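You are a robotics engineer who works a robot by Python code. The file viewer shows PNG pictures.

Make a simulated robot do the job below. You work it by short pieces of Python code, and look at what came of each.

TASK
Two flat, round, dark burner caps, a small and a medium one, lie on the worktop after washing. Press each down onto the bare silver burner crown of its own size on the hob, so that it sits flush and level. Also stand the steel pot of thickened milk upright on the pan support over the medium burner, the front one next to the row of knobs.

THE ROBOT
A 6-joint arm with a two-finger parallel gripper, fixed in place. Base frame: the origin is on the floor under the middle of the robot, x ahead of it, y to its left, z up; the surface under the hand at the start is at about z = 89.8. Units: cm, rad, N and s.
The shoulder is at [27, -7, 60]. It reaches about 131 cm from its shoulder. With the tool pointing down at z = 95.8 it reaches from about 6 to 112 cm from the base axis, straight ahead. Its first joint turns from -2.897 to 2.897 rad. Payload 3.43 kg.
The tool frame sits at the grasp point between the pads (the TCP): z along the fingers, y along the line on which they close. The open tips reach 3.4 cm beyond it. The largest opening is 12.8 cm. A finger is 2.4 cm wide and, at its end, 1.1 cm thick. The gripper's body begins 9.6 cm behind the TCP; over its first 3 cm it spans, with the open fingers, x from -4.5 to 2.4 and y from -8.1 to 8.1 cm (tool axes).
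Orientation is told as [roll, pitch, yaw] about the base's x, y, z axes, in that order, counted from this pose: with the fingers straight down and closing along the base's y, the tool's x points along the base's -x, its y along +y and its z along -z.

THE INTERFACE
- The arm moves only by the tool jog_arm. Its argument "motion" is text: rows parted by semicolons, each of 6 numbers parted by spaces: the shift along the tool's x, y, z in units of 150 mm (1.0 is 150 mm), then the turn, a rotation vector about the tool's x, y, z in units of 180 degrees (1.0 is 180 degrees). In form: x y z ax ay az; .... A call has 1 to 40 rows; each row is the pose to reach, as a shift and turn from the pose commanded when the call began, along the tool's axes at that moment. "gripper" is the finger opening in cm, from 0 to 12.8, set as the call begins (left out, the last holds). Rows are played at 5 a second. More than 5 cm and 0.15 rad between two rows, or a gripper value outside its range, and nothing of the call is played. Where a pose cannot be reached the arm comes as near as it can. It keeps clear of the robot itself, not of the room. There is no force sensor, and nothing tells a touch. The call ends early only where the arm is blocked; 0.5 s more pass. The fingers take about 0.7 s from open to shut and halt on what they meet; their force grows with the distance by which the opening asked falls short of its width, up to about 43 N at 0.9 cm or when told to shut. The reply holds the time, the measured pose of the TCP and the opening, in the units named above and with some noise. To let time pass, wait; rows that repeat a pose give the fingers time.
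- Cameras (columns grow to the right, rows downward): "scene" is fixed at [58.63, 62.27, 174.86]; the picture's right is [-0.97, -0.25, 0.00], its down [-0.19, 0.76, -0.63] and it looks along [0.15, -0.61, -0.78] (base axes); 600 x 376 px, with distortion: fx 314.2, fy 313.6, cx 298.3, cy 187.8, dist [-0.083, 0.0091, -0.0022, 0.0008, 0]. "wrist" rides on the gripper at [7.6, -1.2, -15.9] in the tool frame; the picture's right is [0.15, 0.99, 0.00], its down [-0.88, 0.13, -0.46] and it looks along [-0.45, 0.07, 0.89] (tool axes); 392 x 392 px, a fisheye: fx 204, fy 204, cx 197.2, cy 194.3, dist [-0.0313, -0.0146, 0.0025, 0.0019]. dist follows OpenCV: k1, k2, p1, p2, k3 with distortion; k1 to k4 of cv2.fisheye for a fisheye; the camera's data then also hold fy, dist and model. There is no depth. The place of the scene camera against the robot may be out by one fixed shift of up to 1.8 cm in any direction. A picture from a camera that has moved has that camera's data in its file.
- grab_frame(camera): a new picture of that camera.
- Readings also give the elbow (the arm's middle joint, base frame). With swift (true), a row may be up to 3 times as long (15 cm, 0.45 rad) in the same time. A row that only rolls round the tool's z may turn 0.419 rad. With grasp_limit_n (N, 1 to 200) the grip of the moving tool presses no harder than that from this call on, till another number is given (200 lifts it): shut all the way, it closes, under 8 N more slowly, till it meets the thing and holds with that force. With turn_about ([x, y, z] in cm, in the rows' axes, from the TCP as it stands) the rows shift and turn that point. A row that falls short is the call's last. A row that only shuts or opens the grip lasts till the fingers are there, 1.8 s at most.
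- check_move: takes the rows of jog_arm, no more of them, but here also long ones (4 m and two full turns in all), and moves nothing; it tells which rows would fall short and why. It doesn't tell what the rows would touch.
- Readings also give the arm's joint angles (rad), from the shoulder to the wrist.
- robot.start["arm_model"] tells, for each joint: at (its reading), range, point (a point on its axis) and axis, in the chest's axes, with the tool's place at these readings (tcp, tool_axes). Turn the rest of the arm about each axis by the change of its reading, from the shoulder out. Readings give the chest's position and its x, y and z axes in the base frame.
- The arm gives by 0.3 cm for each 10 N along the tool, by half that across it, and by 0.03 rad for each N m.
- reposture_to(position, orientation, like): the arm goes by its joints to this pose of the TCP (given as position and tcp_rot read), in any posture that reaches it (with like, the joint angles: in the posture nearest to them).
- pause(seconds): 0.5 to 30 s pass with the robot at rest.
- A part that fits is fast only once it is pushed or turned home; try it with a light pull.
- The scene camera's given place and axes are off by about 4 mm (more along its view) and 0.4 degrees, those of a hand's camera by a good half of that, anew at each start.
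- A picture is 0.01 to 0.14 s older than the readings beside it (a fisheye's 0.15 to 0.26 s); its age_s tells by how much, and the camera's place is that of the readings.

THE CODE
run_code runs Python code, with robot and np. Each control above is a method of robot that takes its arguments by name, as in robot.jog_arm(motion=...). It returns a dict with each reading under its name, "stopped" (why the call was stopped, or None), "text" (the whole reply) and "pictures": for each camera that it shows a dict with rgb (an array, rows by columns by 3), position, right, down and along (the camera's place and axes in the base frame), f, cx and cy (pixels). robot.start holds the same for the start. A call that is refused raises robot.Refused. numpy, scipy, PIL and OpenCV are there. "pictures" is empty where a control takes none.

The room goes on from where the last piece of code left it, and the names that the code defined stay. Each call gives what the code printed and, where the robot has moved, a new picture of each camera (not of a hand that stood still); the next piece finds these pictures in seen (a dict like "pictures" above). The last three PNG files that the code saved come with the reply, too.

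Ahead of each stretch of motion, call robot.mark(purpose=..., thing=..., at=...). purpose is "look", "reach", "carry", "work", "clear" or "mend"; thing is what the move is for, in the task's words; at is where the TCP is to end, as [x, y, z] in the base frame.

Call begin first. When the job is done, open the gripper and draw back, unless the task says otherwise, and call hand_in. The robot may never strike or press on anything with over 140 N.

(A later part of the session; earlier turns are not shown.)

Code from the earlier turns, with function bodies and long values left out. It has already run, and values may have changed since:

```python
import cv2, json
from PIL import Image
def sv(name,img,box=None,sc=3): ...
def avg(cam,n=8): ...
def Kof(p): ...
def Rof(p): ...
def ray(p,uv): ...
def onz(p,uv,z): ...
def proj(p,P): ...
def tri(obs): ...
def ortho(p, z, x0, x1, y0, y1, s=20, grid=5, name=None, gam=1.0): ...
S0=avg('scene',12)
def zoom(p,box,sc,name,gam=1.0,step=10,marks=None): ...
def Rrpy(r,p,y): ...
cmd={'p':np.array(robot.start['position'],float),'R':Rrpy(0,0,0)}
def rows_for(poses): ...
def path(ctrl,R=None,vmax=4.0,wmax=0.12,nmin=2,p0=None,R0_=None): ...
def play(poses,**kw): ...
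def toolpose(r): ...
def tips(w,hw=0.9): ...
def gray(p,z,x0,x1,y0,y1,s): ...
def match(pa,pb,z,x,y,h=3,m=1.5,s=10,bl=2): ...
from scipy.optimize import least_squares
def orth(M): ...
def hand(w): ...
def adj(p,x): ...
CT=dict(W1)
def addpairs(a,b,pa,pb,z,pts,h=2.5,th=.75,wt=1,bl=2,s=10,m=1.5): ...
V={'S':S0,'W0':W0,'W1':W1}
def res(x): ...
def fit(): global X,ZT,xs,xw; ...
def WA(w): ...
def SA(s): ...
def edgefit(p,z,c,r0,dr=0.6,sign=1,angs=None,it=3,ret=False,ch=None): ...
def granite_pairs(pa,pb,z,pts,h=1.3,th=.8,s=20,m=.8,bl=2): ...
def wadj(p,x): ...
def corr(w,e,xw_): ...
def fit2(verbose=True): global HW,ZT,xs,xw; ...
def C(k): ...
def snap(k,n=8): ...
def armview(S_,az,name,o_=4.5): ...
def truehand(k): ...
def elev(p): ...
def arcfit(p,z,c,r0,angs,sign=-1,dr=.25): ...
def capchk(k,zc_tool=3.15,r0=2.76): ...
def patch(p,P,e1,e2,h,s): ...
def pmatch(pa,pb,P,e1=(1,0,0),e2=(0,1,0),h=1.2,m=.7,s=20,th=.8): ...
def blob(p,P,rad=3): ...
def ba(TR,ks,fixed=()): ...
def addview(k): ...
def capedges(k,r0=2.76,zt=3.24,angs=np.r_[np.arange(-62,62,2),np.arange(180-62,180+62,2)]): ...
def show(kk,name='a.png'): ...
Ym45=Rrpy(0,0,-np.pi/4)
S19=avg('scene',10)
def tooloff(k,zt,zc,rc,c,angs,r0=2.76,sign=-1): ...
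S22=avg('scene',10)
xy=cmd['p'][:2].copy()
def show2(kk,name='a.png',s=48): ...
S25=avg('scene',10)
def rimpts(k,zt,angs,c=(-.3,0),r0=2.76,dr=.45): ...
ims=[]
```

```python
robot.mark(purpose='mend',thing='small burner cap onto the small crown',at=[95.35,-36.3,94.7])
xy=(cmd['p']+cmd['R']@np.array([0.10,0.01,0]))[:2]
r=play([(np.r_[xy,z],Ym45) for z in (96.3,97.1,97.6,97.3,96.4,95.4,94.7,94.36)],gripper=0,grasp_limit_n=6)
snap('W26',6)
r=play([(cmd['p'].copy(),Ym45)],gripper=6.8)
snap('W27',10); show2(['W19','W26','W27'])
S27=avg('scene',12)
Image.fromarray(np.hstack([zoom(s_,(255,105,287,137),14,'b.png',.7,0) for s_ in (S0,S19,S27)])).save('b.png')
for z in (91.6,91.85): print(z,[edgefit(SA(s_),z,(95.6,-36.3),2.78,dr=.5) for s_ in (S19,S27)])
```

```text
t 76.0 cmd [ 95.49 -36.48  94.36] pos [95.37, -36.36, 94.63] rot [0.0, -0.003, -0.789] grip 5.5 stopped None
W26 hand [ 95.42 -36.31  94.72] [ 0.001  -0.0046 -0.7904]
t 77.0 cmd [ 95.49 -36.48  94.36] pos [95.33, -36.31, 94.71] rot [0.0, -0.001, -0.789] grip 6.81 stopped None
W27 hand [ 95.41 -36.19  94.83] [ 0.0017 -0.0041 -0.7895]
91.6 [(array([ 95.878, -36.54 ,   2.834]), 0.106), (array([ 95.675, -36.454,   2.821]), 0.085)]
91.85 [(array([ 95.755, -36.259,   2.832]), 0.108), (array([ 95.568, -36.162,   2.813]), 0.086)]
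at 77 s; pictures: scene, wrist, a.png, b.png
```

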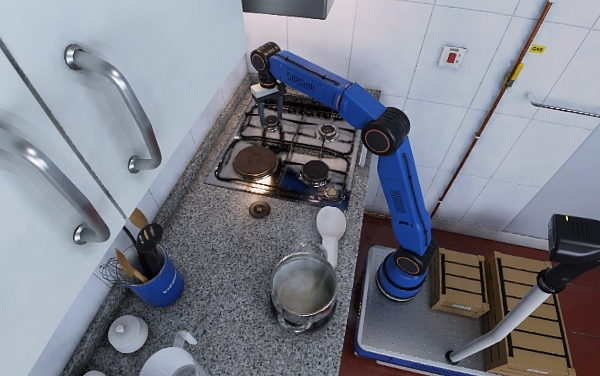

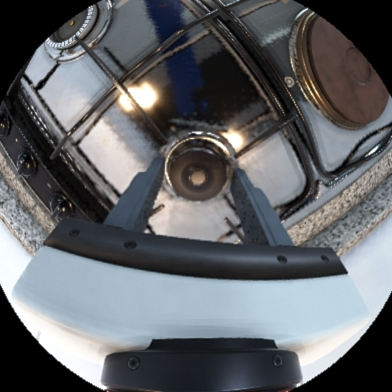

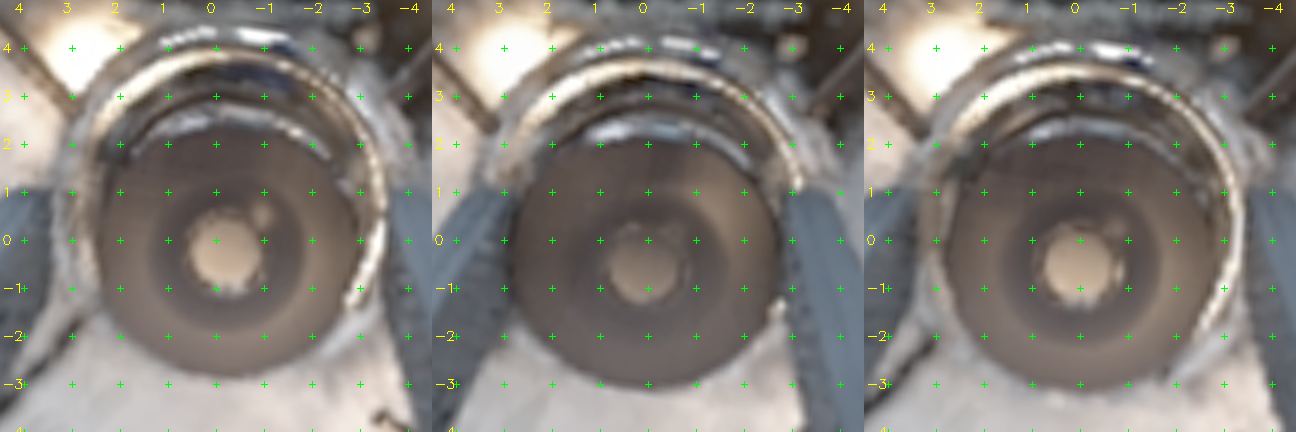

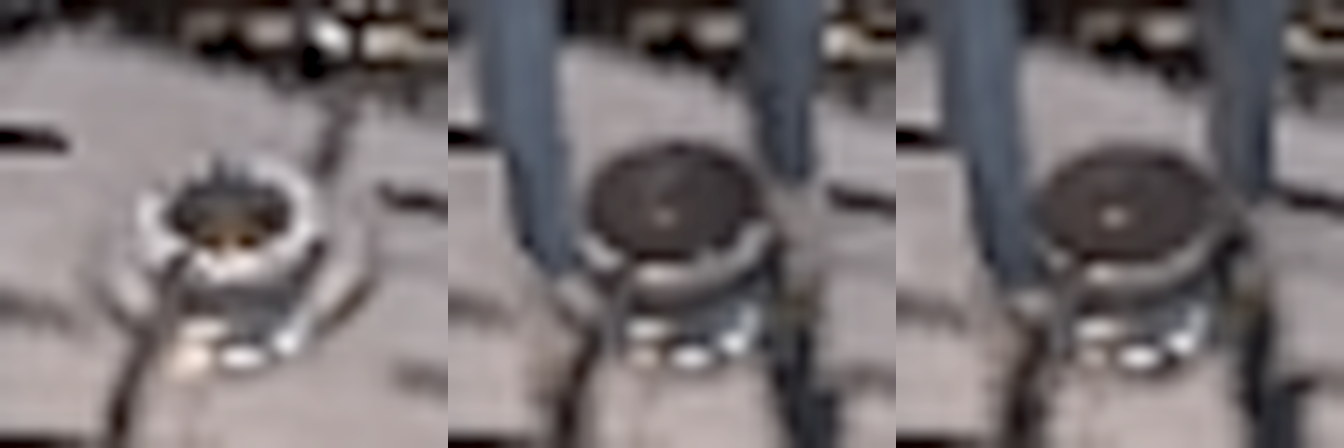

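```python
robot.mark(purpose='work',thing='press the small burner cap home',at=[95.45,-36.25,95.8])
xy=(cmd['p']+cmd['R']@np.array([-0.10,-0.05,0]))[:2]
r=play([(np.r_[xy,z],Ym45) for z in (94.9,95.8,96.3)])
r=play([(np.r_[xy,z],Ym45) for z in (96.4,96.3,96.1,95.7,95.3,94.9,94.5,94.2,94.05,94.05,94.05)],gripper=0.8,grasp_limit_n=200)
snap('W28',10); S28=avg('scene',10); show2(['W27','W28'],s=65)
Image.fromarray(np.hstack([zoom(s_,(255,105,287,137),20,'b.png',.7,0) for s_ in (S27,S28)])).save('b.png')
```

```text
t 78.2 cmd [ 95.53 -36.59  96.3 ] pos [95.42, -36.41, 96.73] rot [0.002, -0.003, -0.79] grip 6.81 stopped None
t 80.5 cmd [ 95.53 -36.59  94.05] pos [95.27, -36.49, 95.84] rot [0.002, -0.005, -0.79] grip 0.84 stopped None
W28 hand [ 95.35 -36.35  95.84] [ 0.0029 -0.0054 -0.79  ]
at 81 s; pictures: scene, wrist, a.png, b.png
```

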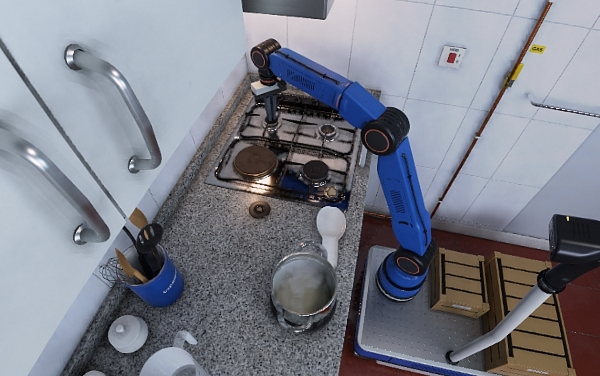

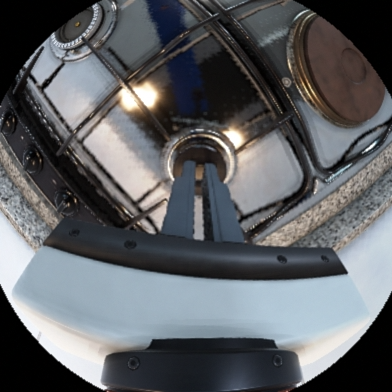

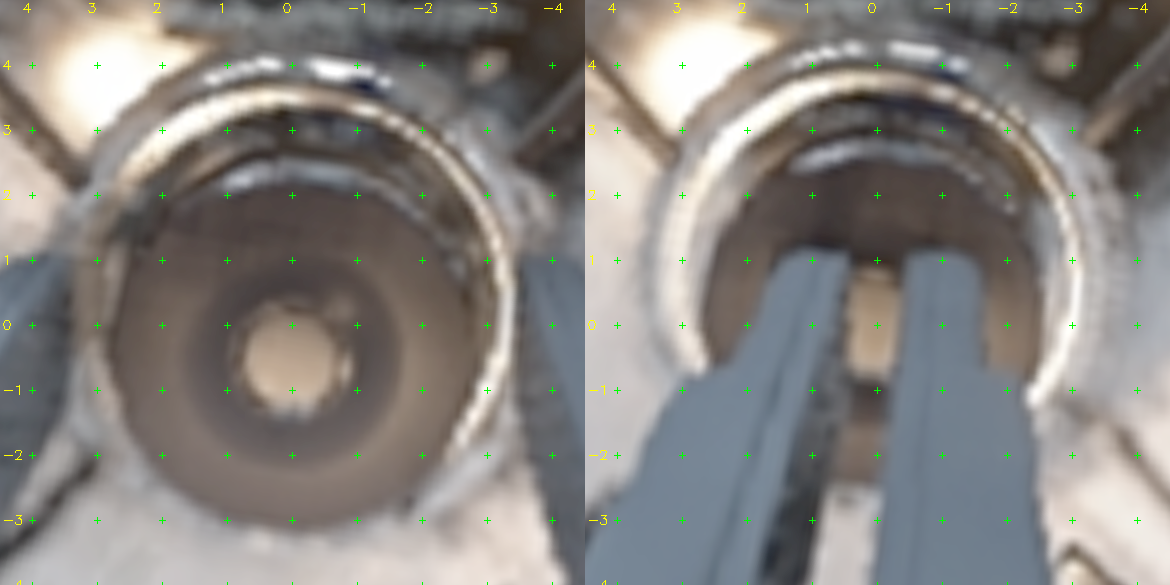

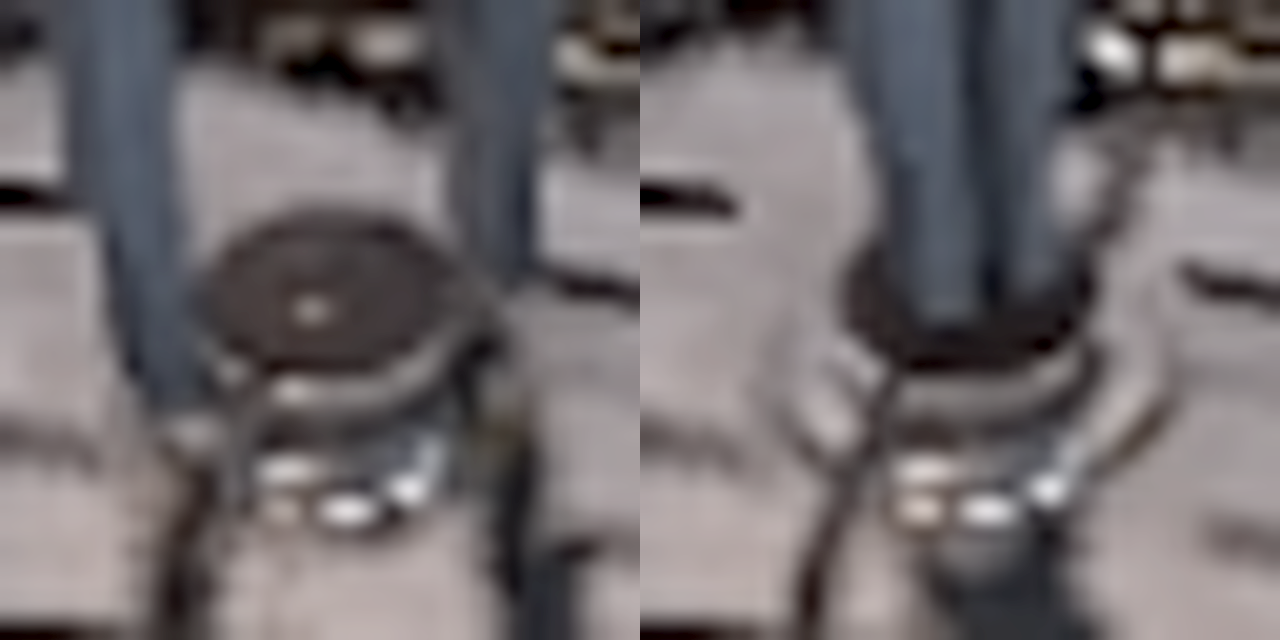

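```python
robot.mark(purpose='work',thing='light pull on the small burner cap',at=[95.45,-36.25,96.2])
xy=cmd['p'][:2].copy()
r=play([(np.r_[xy,z],Ym45) for z in (94.8,95.7,96.25)])
r=play([(np.r_[xy,z],Ym45) for z in (96.3,96.3,96.2,95.7,95.1,94.7,94.58)],gripper=6.3)
snap('W29',10); show2(['W27','W29'],s=65)
for k in ('W27','W29'):
    ct=adj(CT,xw); ct['rgb']=V[k]['rgb']; zt=hand(V[k])[0][2]-91.9
    print(k,zt,edgefit(ct,zt,(-.1,0),2.77,dr=.25))
S29=avg('scene',12)
Image.fromarray(np.hstack([zoom(s_,(255,105,287,137),20,'b.png',.7,0) for s_ in (S27,S29)])).save('b.png')
```

```text
t 81.5 cmd [ 95.53 -36.59  96.25] pos [95.4, -36.48, 96.47] rot [0.0, 0.001, -0.79] grip 0.85 stopped None
t 84.1 cmd [ 95.53 -36.59  94.58] pos [95.38, -36.49, 94.94] rot [-0.003, -0.002, -0.79] grip 6.29 stopped None
W29 hand [ 95.43 -36.48  94.94] [-0.0018 -0.0046 -0.7885]
W27 2.933212622259191 (array([-0.315, -0.026,  2.774]), 0.038)
W29 3.042875276602885 (array([-0.204,  0.101,  2.763]), 0.047)
at 84 s; pictures: scene, wrist, a.png, b.png
```

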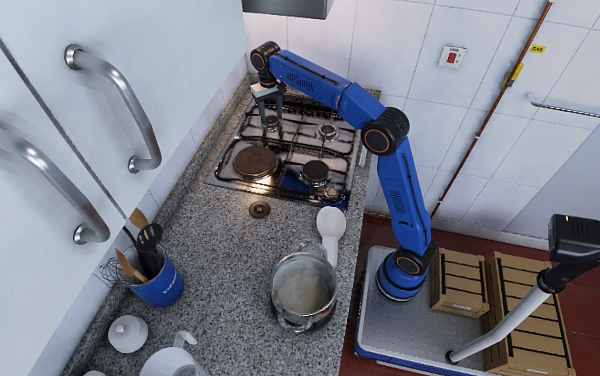

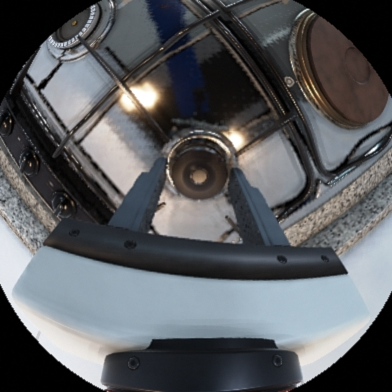

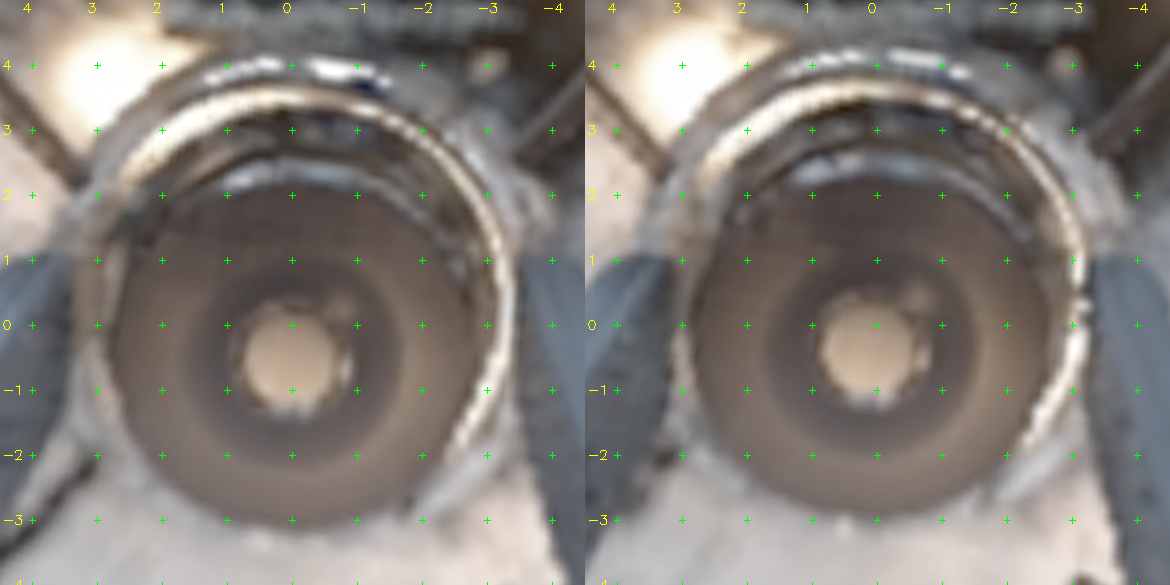

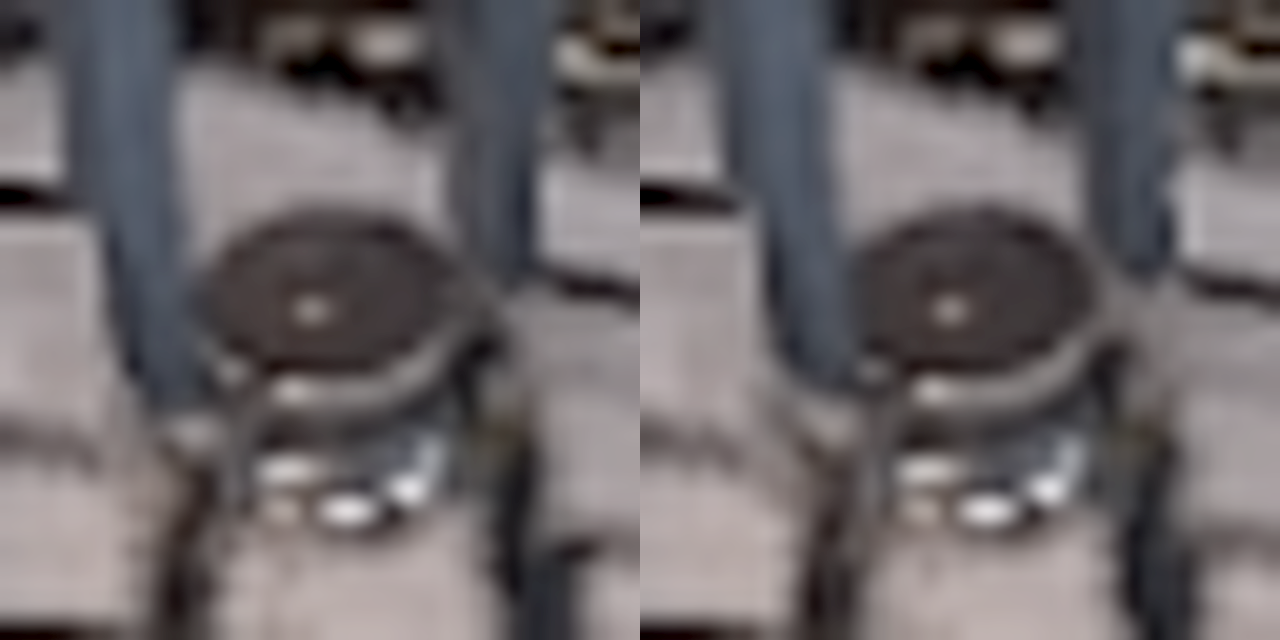

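```python
c0=cmd['p']+cmd['R']@np.array([0,0.09,0])
r=play([(c0,Ym45)]*4,gripper=5.35,grasp_limit_n=1.5)
snap('W30',8)
r=play([(c0+[0,0,dz],Ym45) for dz in (.1,.3,.55,.8,.9)])
snap('W31',10); show2(['W29','W30','W31'])
S31=avg('scene',12)
Image.fromarray(np.hstack([zoom(s_,(255,105,287,137),20,'b.png',.7,0) for s_ in (S29,S31)])).save('b.png')
```

```text
t 86.4 cmd [ 95.59 -36.52  94.58] pos [95.37, -36.38, 94.85] rot [0.003, 0.002, -0.789] grip 5.49 stopped None
W30 hand [ 95.39 -36.28  94.9 ] [ 4.500e-03  7.000e-04 -7.913e-01]
t 87.9 cmd [ 95.59 -36.52  95.48] pos [95.52, -36.3, 95.85] rot [0.003, 0.004, -0.789] grip 5.5 stopped None
W31 hand [ 95.59 -36.35  95.86] [ 0.0037  0.0024 -0.7896]
at 88 s; pictures: scene, wrist, a.png, b.png
```

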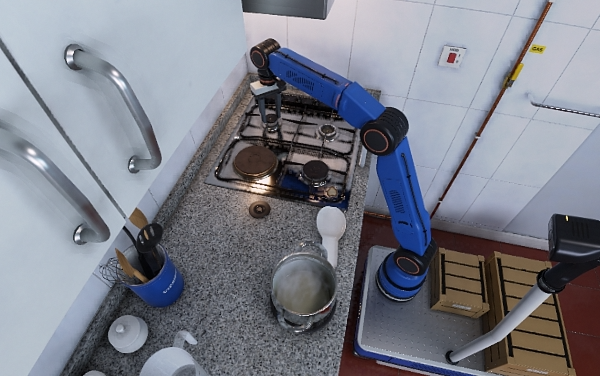

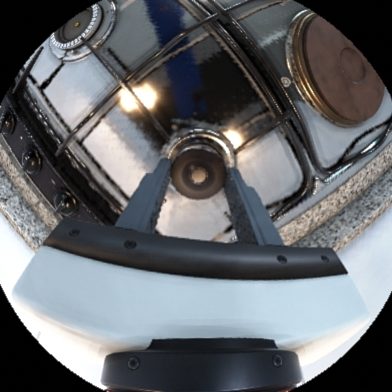

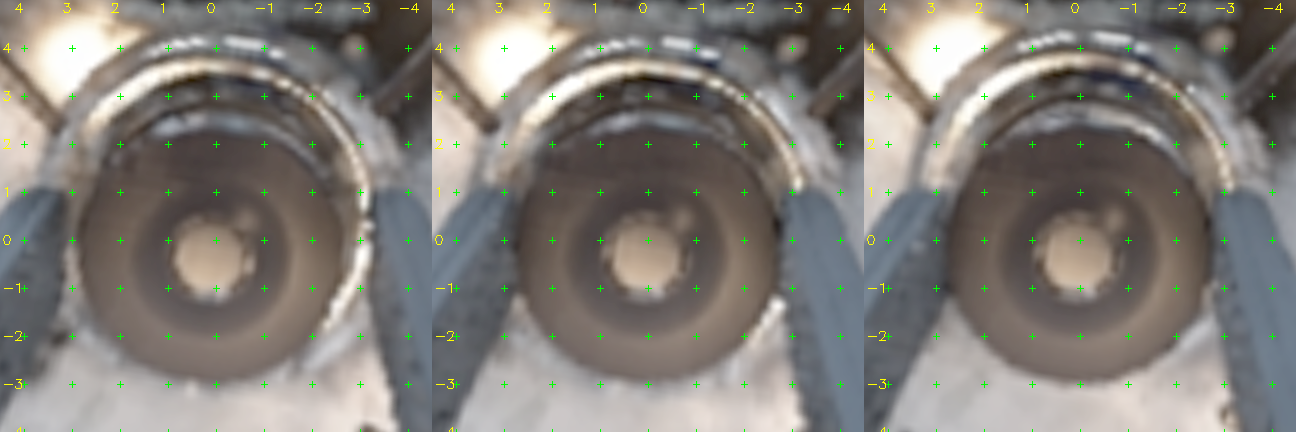

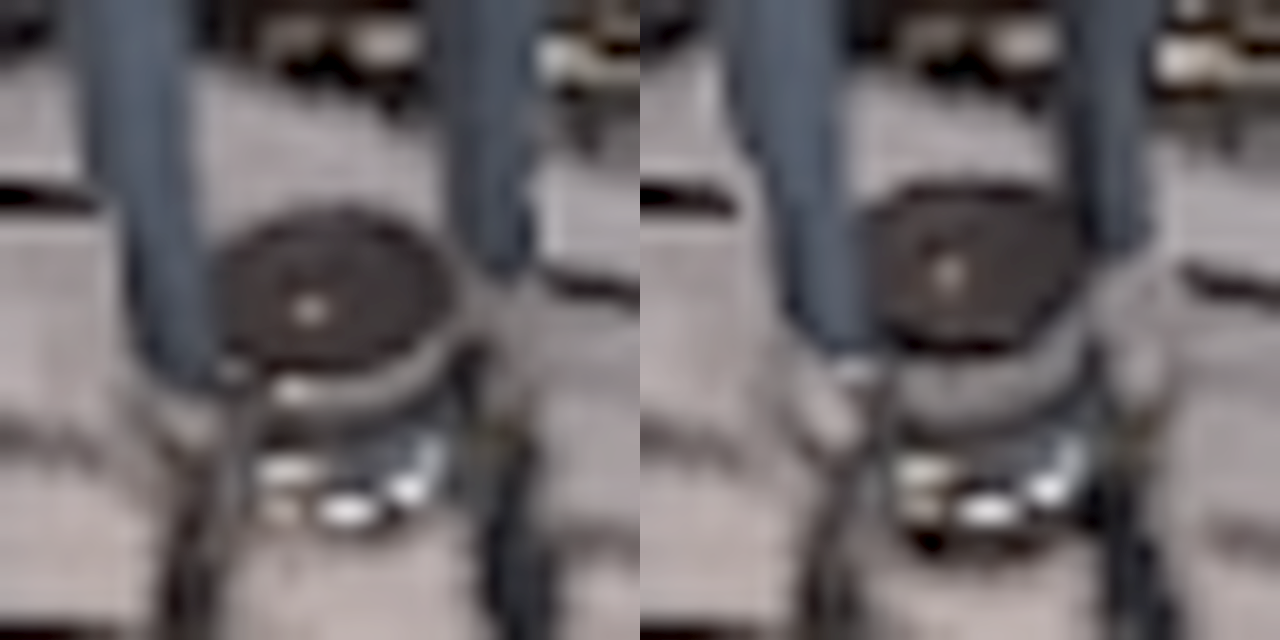

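```python
a=zoom(S29,(255,105,287,137),18,'a.png',.6,0); b=zoom(S29,(299,156,331,188),18,'a.png',.6,0); c=zoom(S0,(255,105,287,137),18,'a.png',.6,0); d=zoom(S29,(311,114,343,146),18,'a.png',.6,0)
Image.fromarray(np.vstack([np.hstack([a,b]),np.hstack([c,d])])).save('a.png')
a=zoom(V['W6'],(342,128,392,200),12,'b.png',.6,0); b=zoom(V['W6'],(296,5,356,77),12,'b.png',.6,0)
Image.fromarray(np.hstack([a,b])).save('b.png')
a=zoom(V['W5'],(322,100,376,172),12,'c.png',.5,0); b=zoom(V['W2'],(274,42,340,114),12,'c.png',.5,0)
Image.fromarray(np.hstack([a,b])).save('c.png')
```

```text
at 88 s; pictures: a.png, b.png, c.png
```

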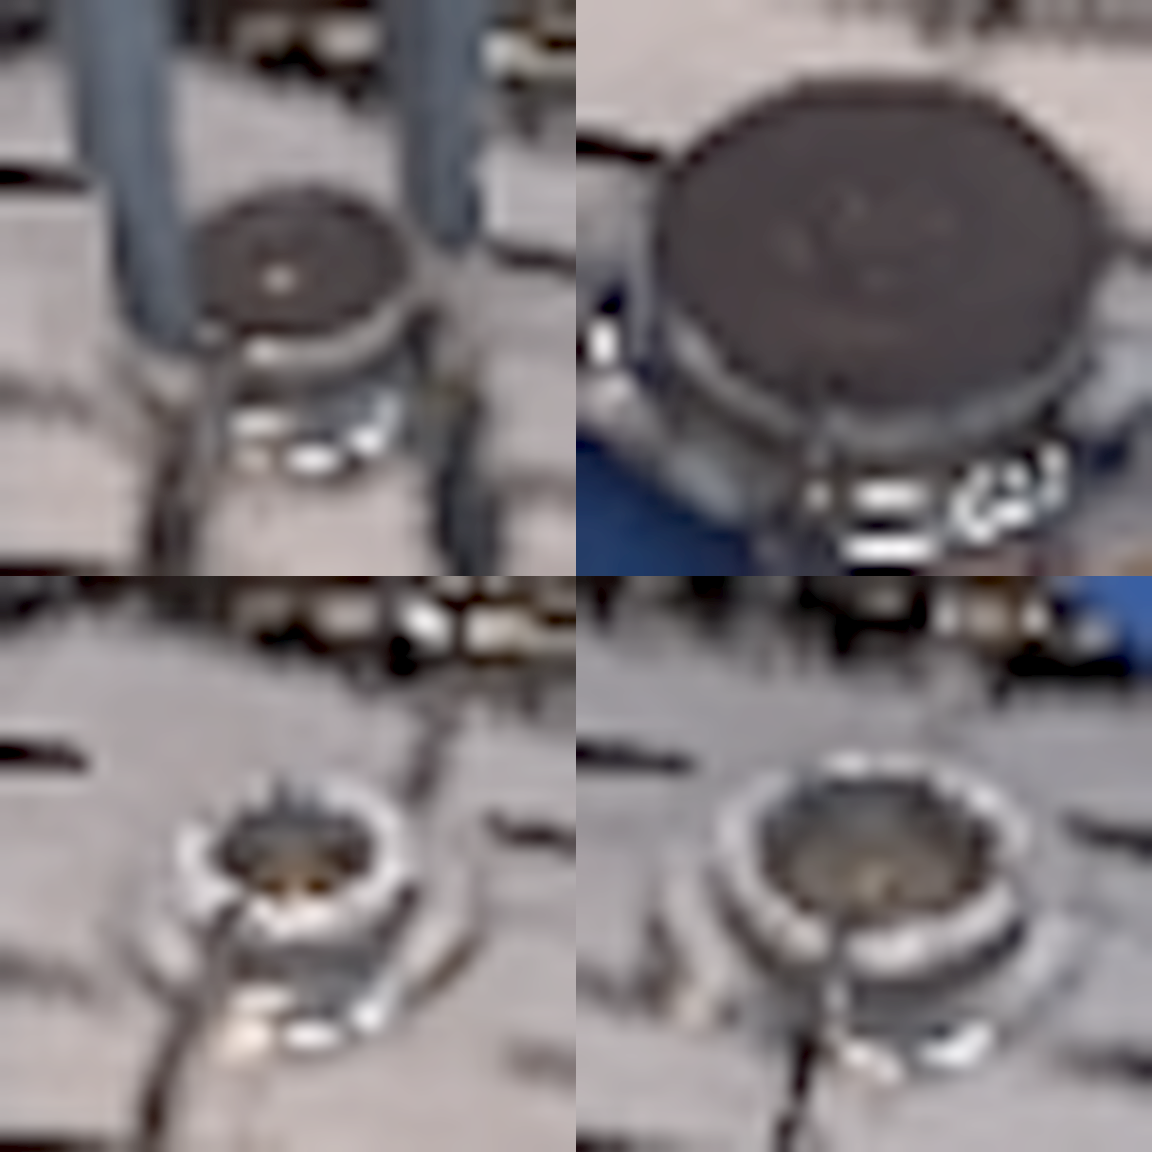

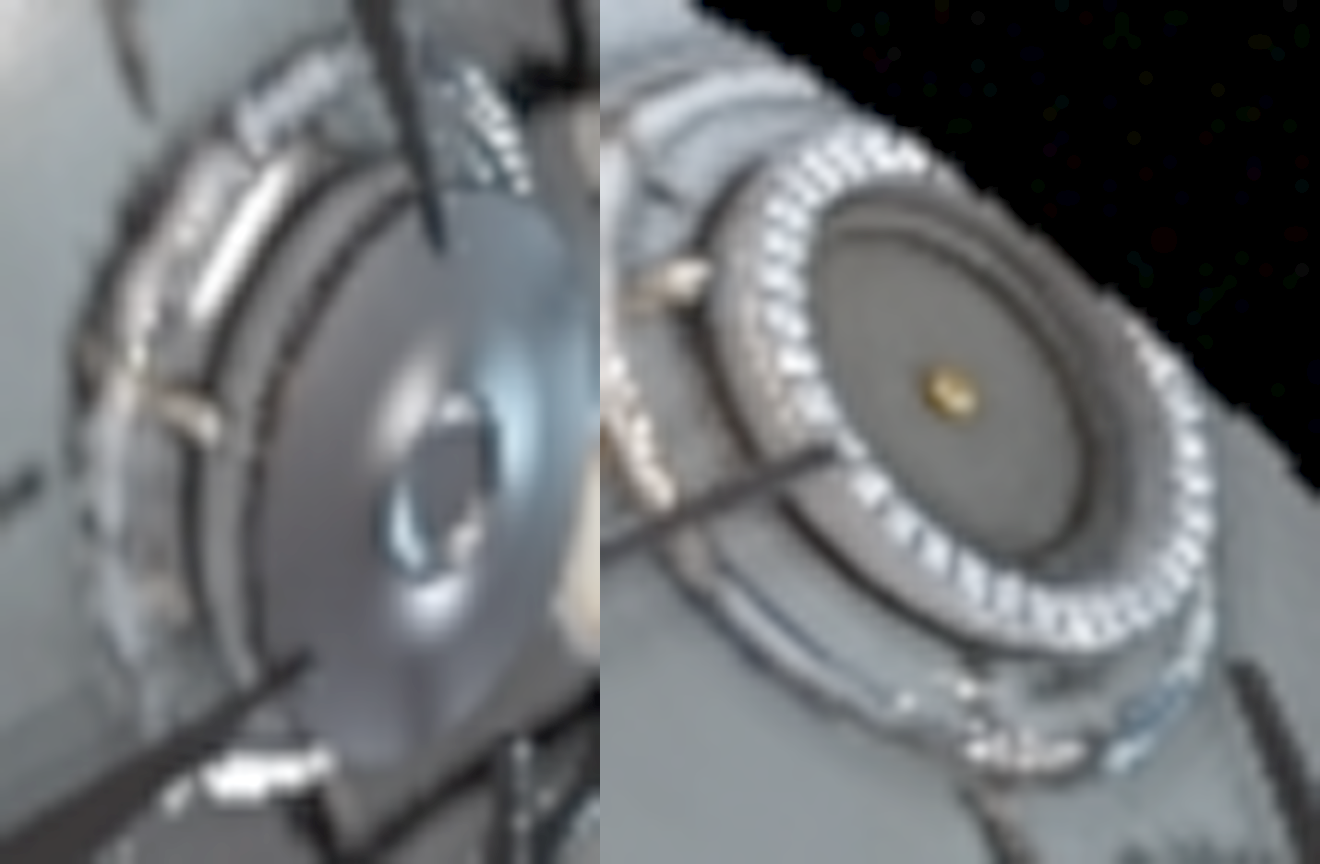

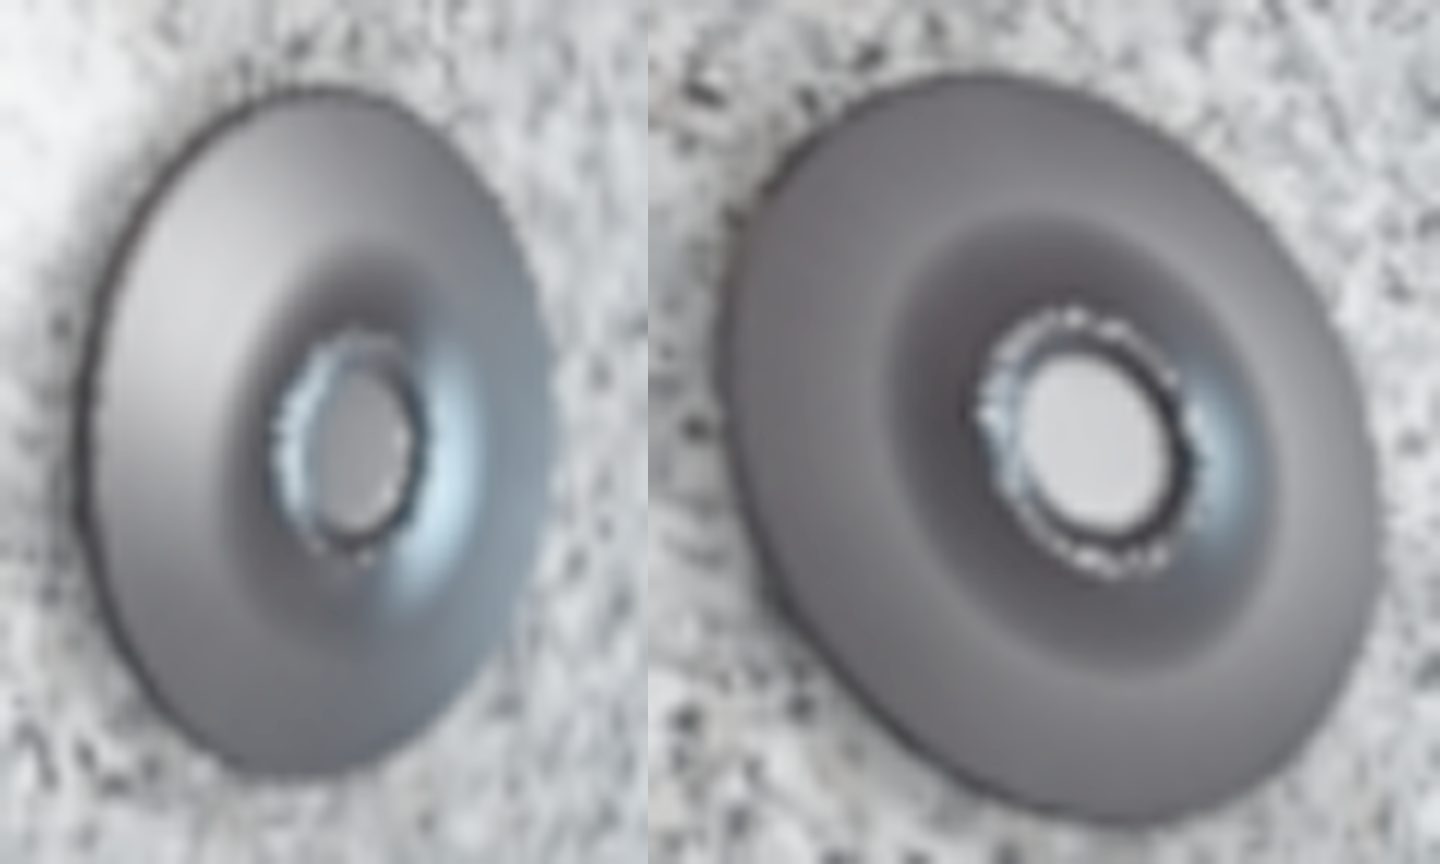

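```python
robot.mark(purpose='mend',thing='small burner cap',at=[95.5,-36.3,101.4])
c0=cmd['p'].copy()
r=play(path([np.r_[c0[:2],101.2]],vmax=2.0),gripper=0,grasp_limit_n=8)
snap('W32',12); k='W32'
p,R=hand(V[k])
a=arcfit(C(k),91.6,(95.5,-36.3),2.62,np.arange(110,215,1.5),dr=.35); b=arcfit(C(k),91.6,(95.5,-36.3),1.93,np.arange(100,190,1.5),sign=1,dr=.3)
print('outer',a,(R.T@(np.r_[a[0],91.6]-p)).round(3),'inner',b,(R.T@(np.r_[b[0],91.6]-p)).round(3))
ct=adj(CT,xw); ct['rgb']=V[k]['rgb']; print(ct['position'],edgefit(ct,3.0,(-.15,0),2.77,dr=.25,angs=np.r_[np.arange(-55,56,3),np.arange(125,236,3)]))
show2(['W31','W32'],s=65)
ortho(C(k),91.6,90.4,100.4,-41.2,-31.2,70,grid=1,gam=1.,name='b.png')
```

```text
t 89.1 cmd [ 95.59 -36.52 101.2 ] pos [95.45, -36.47, 101.46] rot [0.003, 0.004, -0.789] grip 5.5 stopped None
W32 hand [ 95.48 -36.36 101.58] [ 2.900e-03  6.000e-04 -7.916e-01]
outer (array([ 95.526, -36.547]), np.float64(0.042)) [-0.175 -0.131  9.978] inner (array([ 95.656, -36.44 ]), np.float64(0.022)) [-0.19   0.037  9.979]
[  7.06399734  -1.22067362 -15.52836695] (array([-0.165, -0.006,  2.753]), 0.025)
at 89 s; pictures: scene, wrist, a.png, b.png
```

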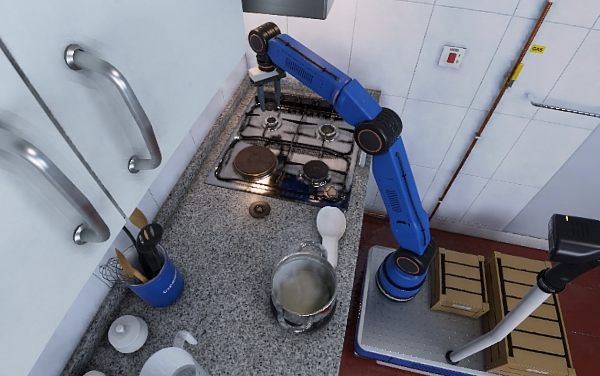

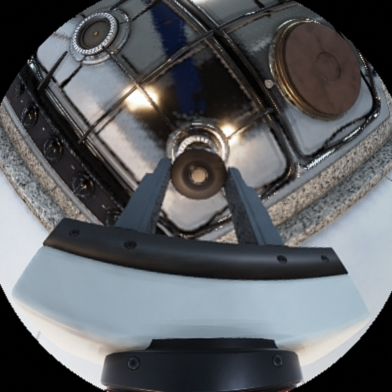

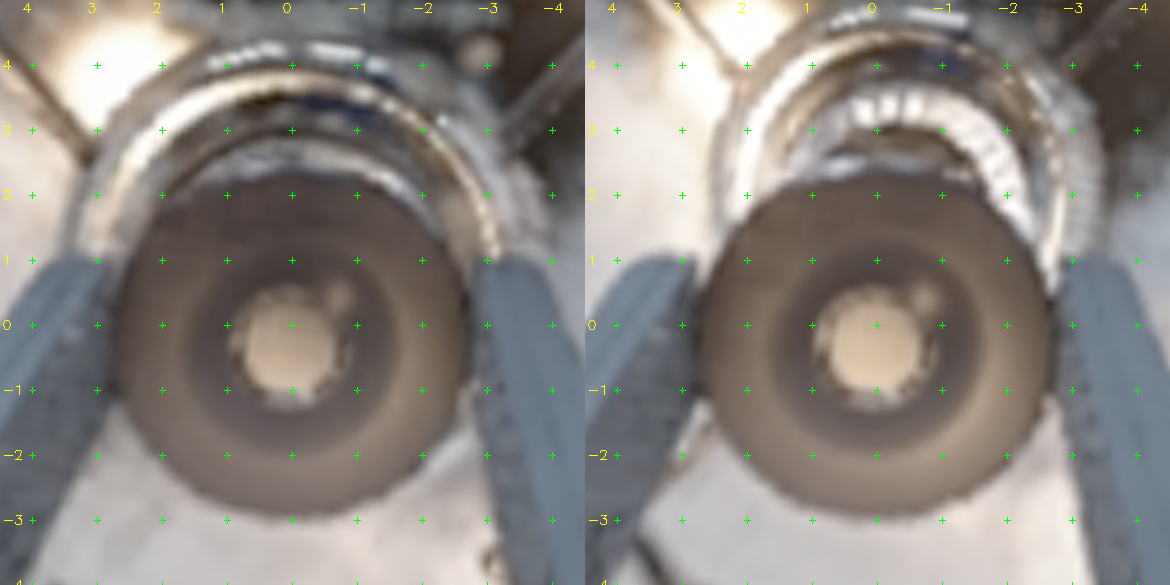

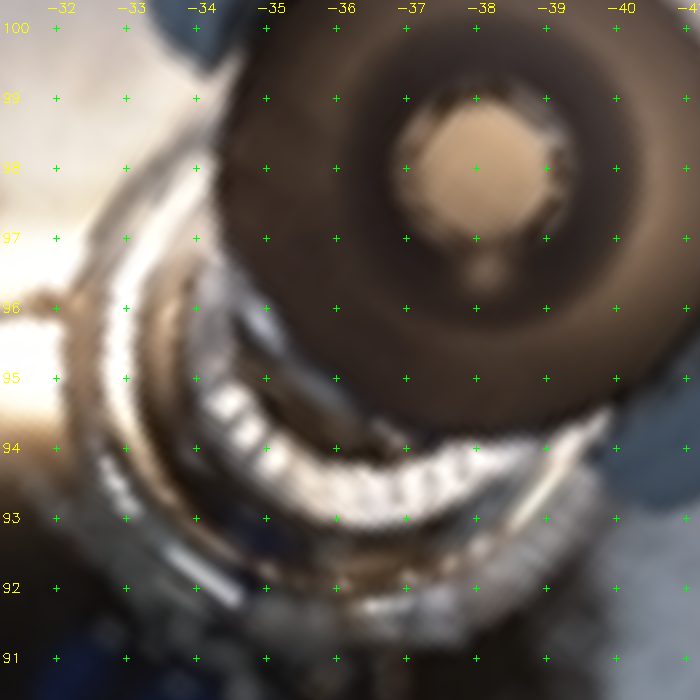

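```python
robot.mark(purpose='carry',thing='small burner cap',at=[95.55,-36.3,94.9])
xy=cmd['p'][:2]+[0.11,-0.04]
r=play([(np.r_[xy,z],Ym45) for z in (100.6,99.0,97.2,95.8,95.0,94.6,94.45)])
snap('W33',8)
r=play([(cmd['p'].copy(),Ym45)],gripper=6.5)
snap('W34',10); show2(['W29','W33','W34'])
S34=avg('scene',12)
Image.fromarray(np.hstack([zoom(s_,(255,105,287,137),14,'b.png',.7,0) for s_ in (S19,S29,S34)])).save('b.png')
def shift(sa,sb,box=(266,115,276,123)):
    g=lambda s:cv2.resize(cv2.cvtColor(s['rgb'],cv2.COLOR_RGB2GRAY).astype(np.float32)[100:140,250:290],None,fx=20,fy=20,interpolation=cv2.INTER_CUBIC)
    A=g(sa)[(box[1]-100)*20:(box[3]-100)*20+40,(box[0]-250)*20:(box[2]-250)*20]; Cc=cv2.matchTemplate(g(sb),A,cv2.TM_CCOEFF_NORMED); i,j=np.unravel_index(Cc.argmax(),Cc.shape)
    return (j-(box[0]-250)*20)/20,(i-(box[1]-100)*20)/20,Cc.max()
print(shift(S29,S34),shift(S29,S19),shift(S29,S27))
```

```text
t 90.7 cmd [ 95.7  -36.56  94.45] pos [95.65, -36.43, 94.78] rot [0.003, 0.004, -0.789] grip 5.54 stopped None
W33 hand [ 95.58 -36.47  95.04] [ 0.0048  0.0011 -0.7892]
t 91.7 cmd [ 95.7  -36.56  94.45] pos [95.55, -36.55, 94.74] rot [0.0, -0.004, -0.787] grip 6.5 stopped None
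W34 hand [ 95.69 -36.35  94.84] [ 0.001  -0.0053 -0.7906]
(np.float64(-0.15), np.float64(-0.05), np.float32(0.9683462)) (np.float64(0.0), np.float64(-0.15), np.float32(0.92211336)) (np.float64(0.05), np.float64(0.0), np.float32(0.9878436))
at 92 s; pictures: scene, wrist, a.png, b.png
```

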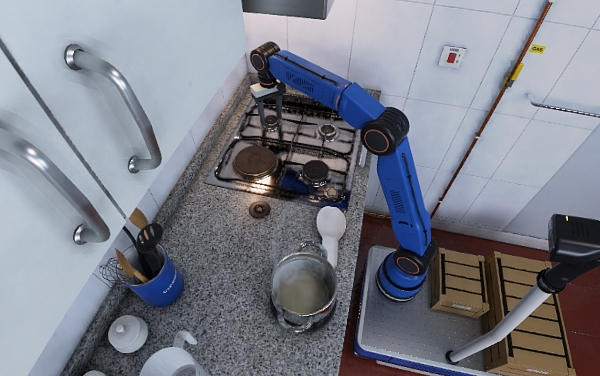

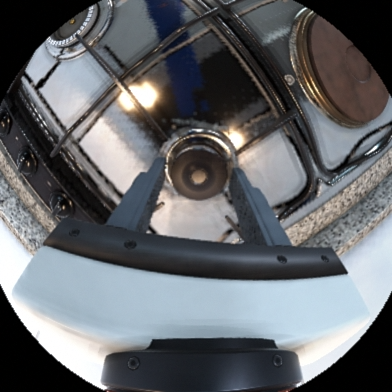

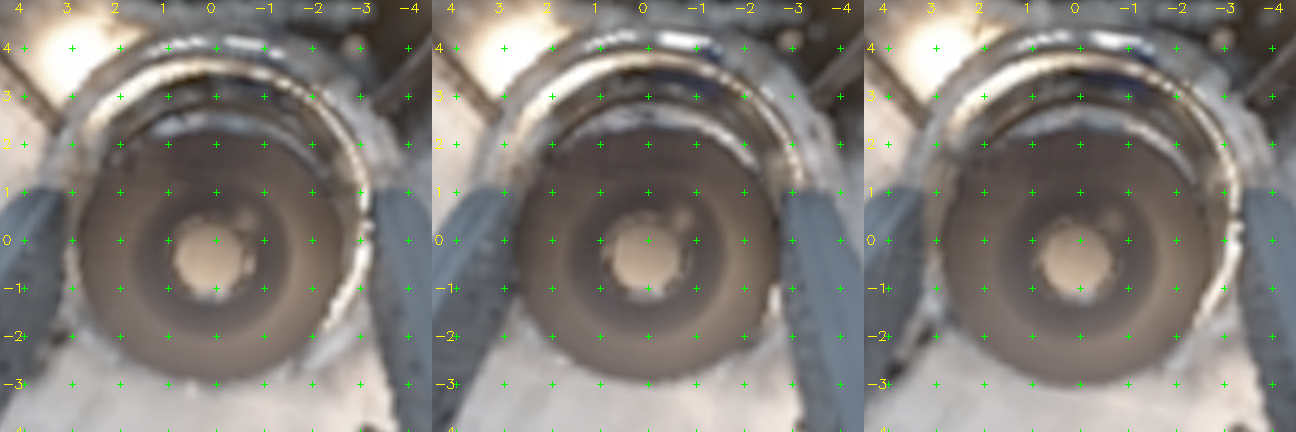

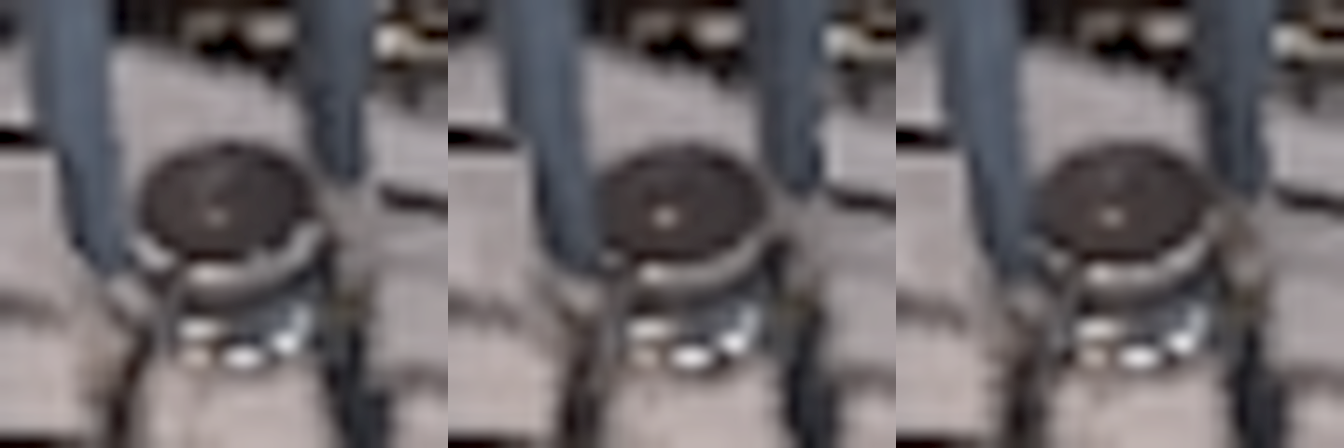

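```python
robot.mark(purpose='mend',thing='small burner cap',at=[95.45,-36.25,94.9])
c0=cmd['p']+[0,0,.12]; c1=c0+cmd['R']@np.array([0.16,0,0])
r=play([(c0,Ym45)]*4+[(c1,Ym45)]*2,gripper=5.2,grasp_limit_n=8)
r=play([(c1,Ym45)],gripper=6.4)
snap('W35',10); show2(['W29','W34','W35'])
S35=avg('scene',12); print(shift(S29,S35))
```

```text
t 93.1 cmd [ 95.59 -36.45  94.57] pos [95.33, -36.25, 94.99] rot [-0.002, 0.0, -0.789] grip 5.47 stopped None
t 93.7 cmd [ 95.59 -36.45  94.57] pos [95.47, -36.36, 94.93] rot [-0.002, 0.001, -0.789] grip 6.4 stopped None
W35 hand [ 95.53 -36.26  94.92] [-2.300e-03 -6.000e-04 -7.905e-01]
(np.float64(-0.15), np.float64(0.05), np.float32(0.98498255))
at 94 s; pictures: scene, wrist, a.png
```

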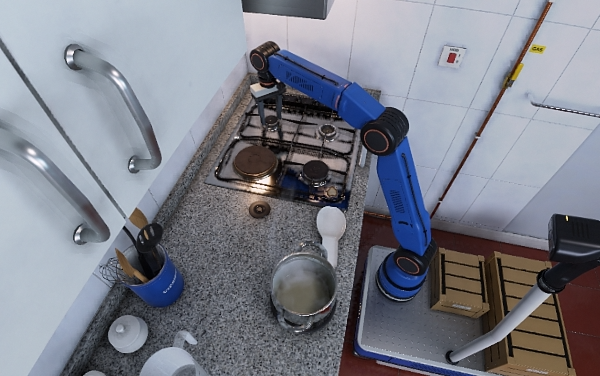

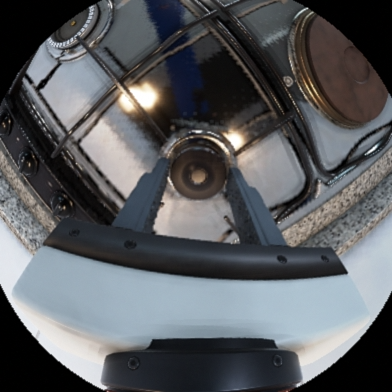

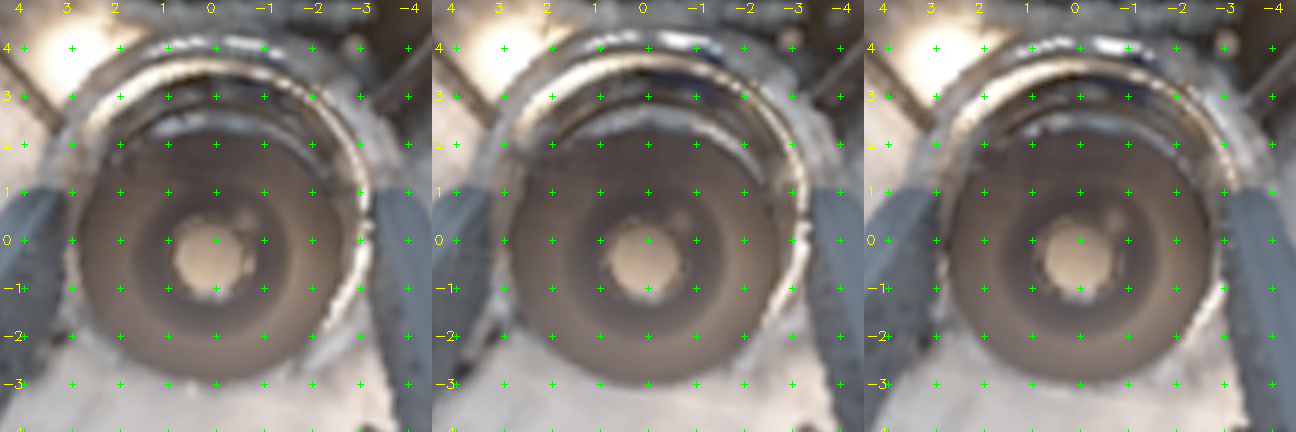

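```python
robot.mark(purpose='work',thing='press the small burner cap home',at=[95.5,-36.25,95.8])
xy=(cmd['p']+cmd['R']@np.array([-0.10,0.0,0]))[:2]
r=play([(np.r_[xy,z],Ym45) for z in (95.1,95.9,96.3)])
r=play([(np.r_[xy,z],Ym45) for z in (96.4,96.3,96.1,95.7,95.3,94.8,94.3,93.9,93.55,93.35,93.35,93.35,93.35)],gripper=0.8,grasp_limit_n=200)
snap('W36',10); S36=avg('scene',10); show2(['W28','W36'],s=65)
Image.fromarray(np.hstack([zoom(s_,(255,105,287,137),20,'b.png',.7,0) for s_ in (S28,S36)])).save('b.png')
```

```text
t 94.6 cmd [ 95.66 -36.52  96.3 ] pos [95.52, -36.45, 96.65] rot [-0.003, 0.004, -0.789] grip 6.4 stopped None
t 97.3 cmd [ 95.66 -36.52  93.35] pos [95.38, -36.31, 95.73] rot [0.005, -0.009, -0.788] grip 0.8 stopped None
W36 hand [ 95.4  -36.42  95.83] [ 0.0058 -0.012  -0.79  ]
at 97 s; pictures: scene, wrist, a.png, b.png
```

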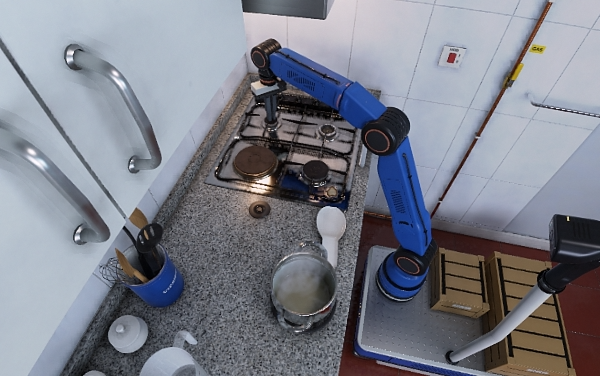

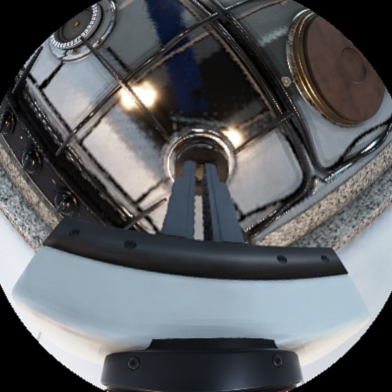

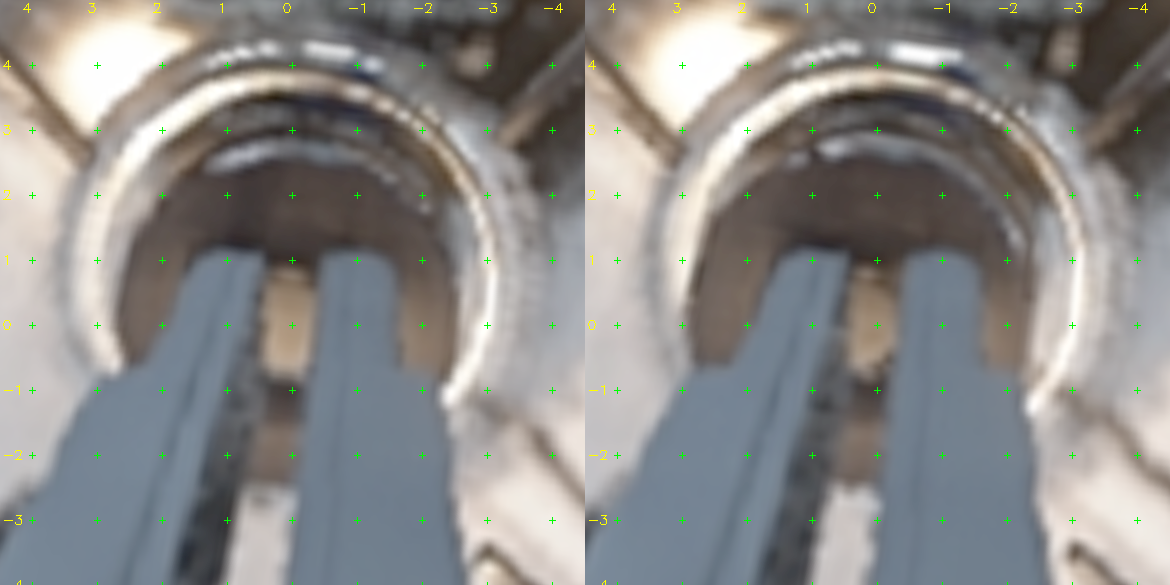

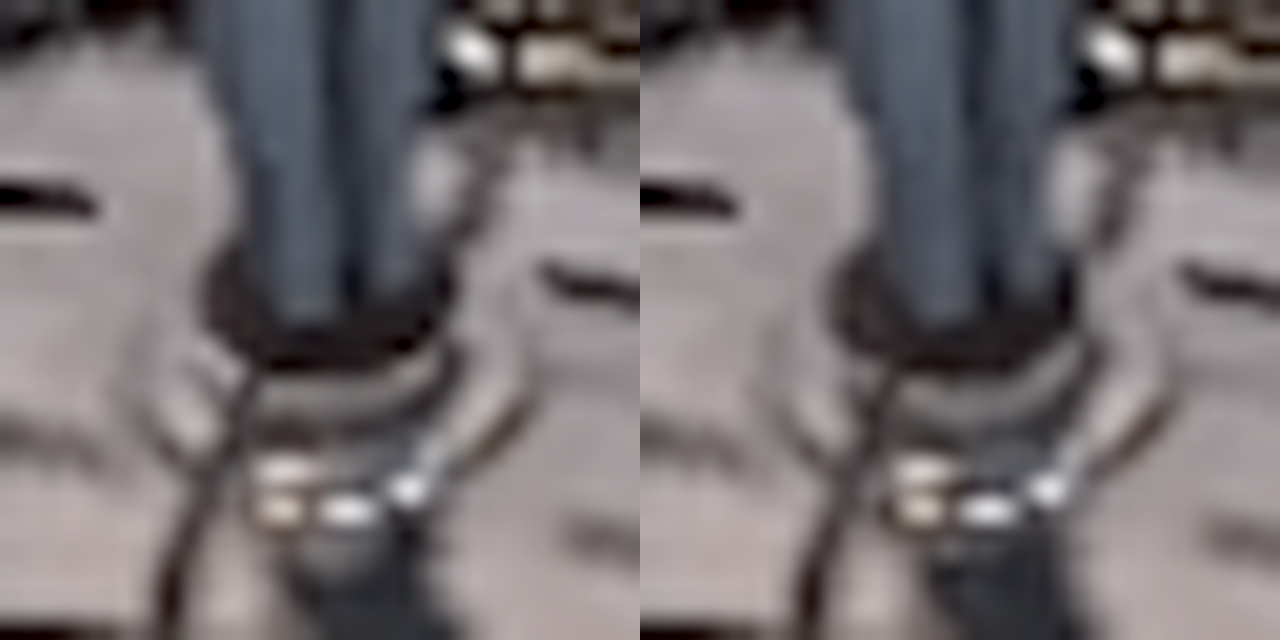

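```python
robot.mark(purpose='work',thing='light pull on the small burner cap',at=[95.55,-36.2,95.8])
xy=cmd['p'][:2].copy(); xy2=(cmd['p']+cmd['R']@np.array([0.05,0.12,0]))[:2]
r=play([(np.r_[xy,z],Ym45) for z in (94.1,95.0,95.8,96.25)])
r=play([(np.r_[xy2,z],Ym45) for z in (96.3,96.3,96.2,95.7,95.1,94.7,94.6)],gripper=6.4)
snap('W37',10); show2(['W29','W35','W37'])
S37=avg('scene',12); print(shift(S29,S37),shift(S35,S37))
for k in ('W29','W35','W37'):
    ct=adj(CT,xw); ct['rgb']=V[k]['rgb']
    print(k,edgefit(ct,2.6,(-.1,0),0.78,dr=.2,sign=-1),edgefit(ct,3.05,(-.15,0.05),2.77,dr=.3,angs=np.r_[np.arange(60,300,3)]))
```

```text
t 98.5 cmd [ 95.66 -36.52  96.25] pos [95.58, -36.29, 96.59] rot [0.0, 0.002, -0.789] grip 0.79 stopped None
t 100.3 cmd [ 95.71 -36.4   94.6 ] pos [95.56, -36.26, 94.92] rot [-0.001, 0.004, -0.789] grip 6.4 stopped None
W37 hand [ 95.48 -36.22  94.91] [-3.000e-04  3.200e-03 -7.906e-01]
(np.float64(-0.35), np.float64(0.15), np.float32(0.9457059)) (np.float64(-0.2), np.float64(0.1), np.float32(0.9577768))
W29 (array([-0.151,  0.076,  0.669]), 0.016) (array([-0.179,  0.104,  2.78 ]), 0.032)
W35 (array([-0.158, -0.01 ,  0.664]), 0.015) (array([-0.214, -0.007,  2.775]), 0.025)
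W37 (array([-0.091,  0.111,  0.653]), 0.009) (array([-0.096,  0.127,  2.787]), 0.025)
at 100 s; pictures: scene, wrist, a.png
```

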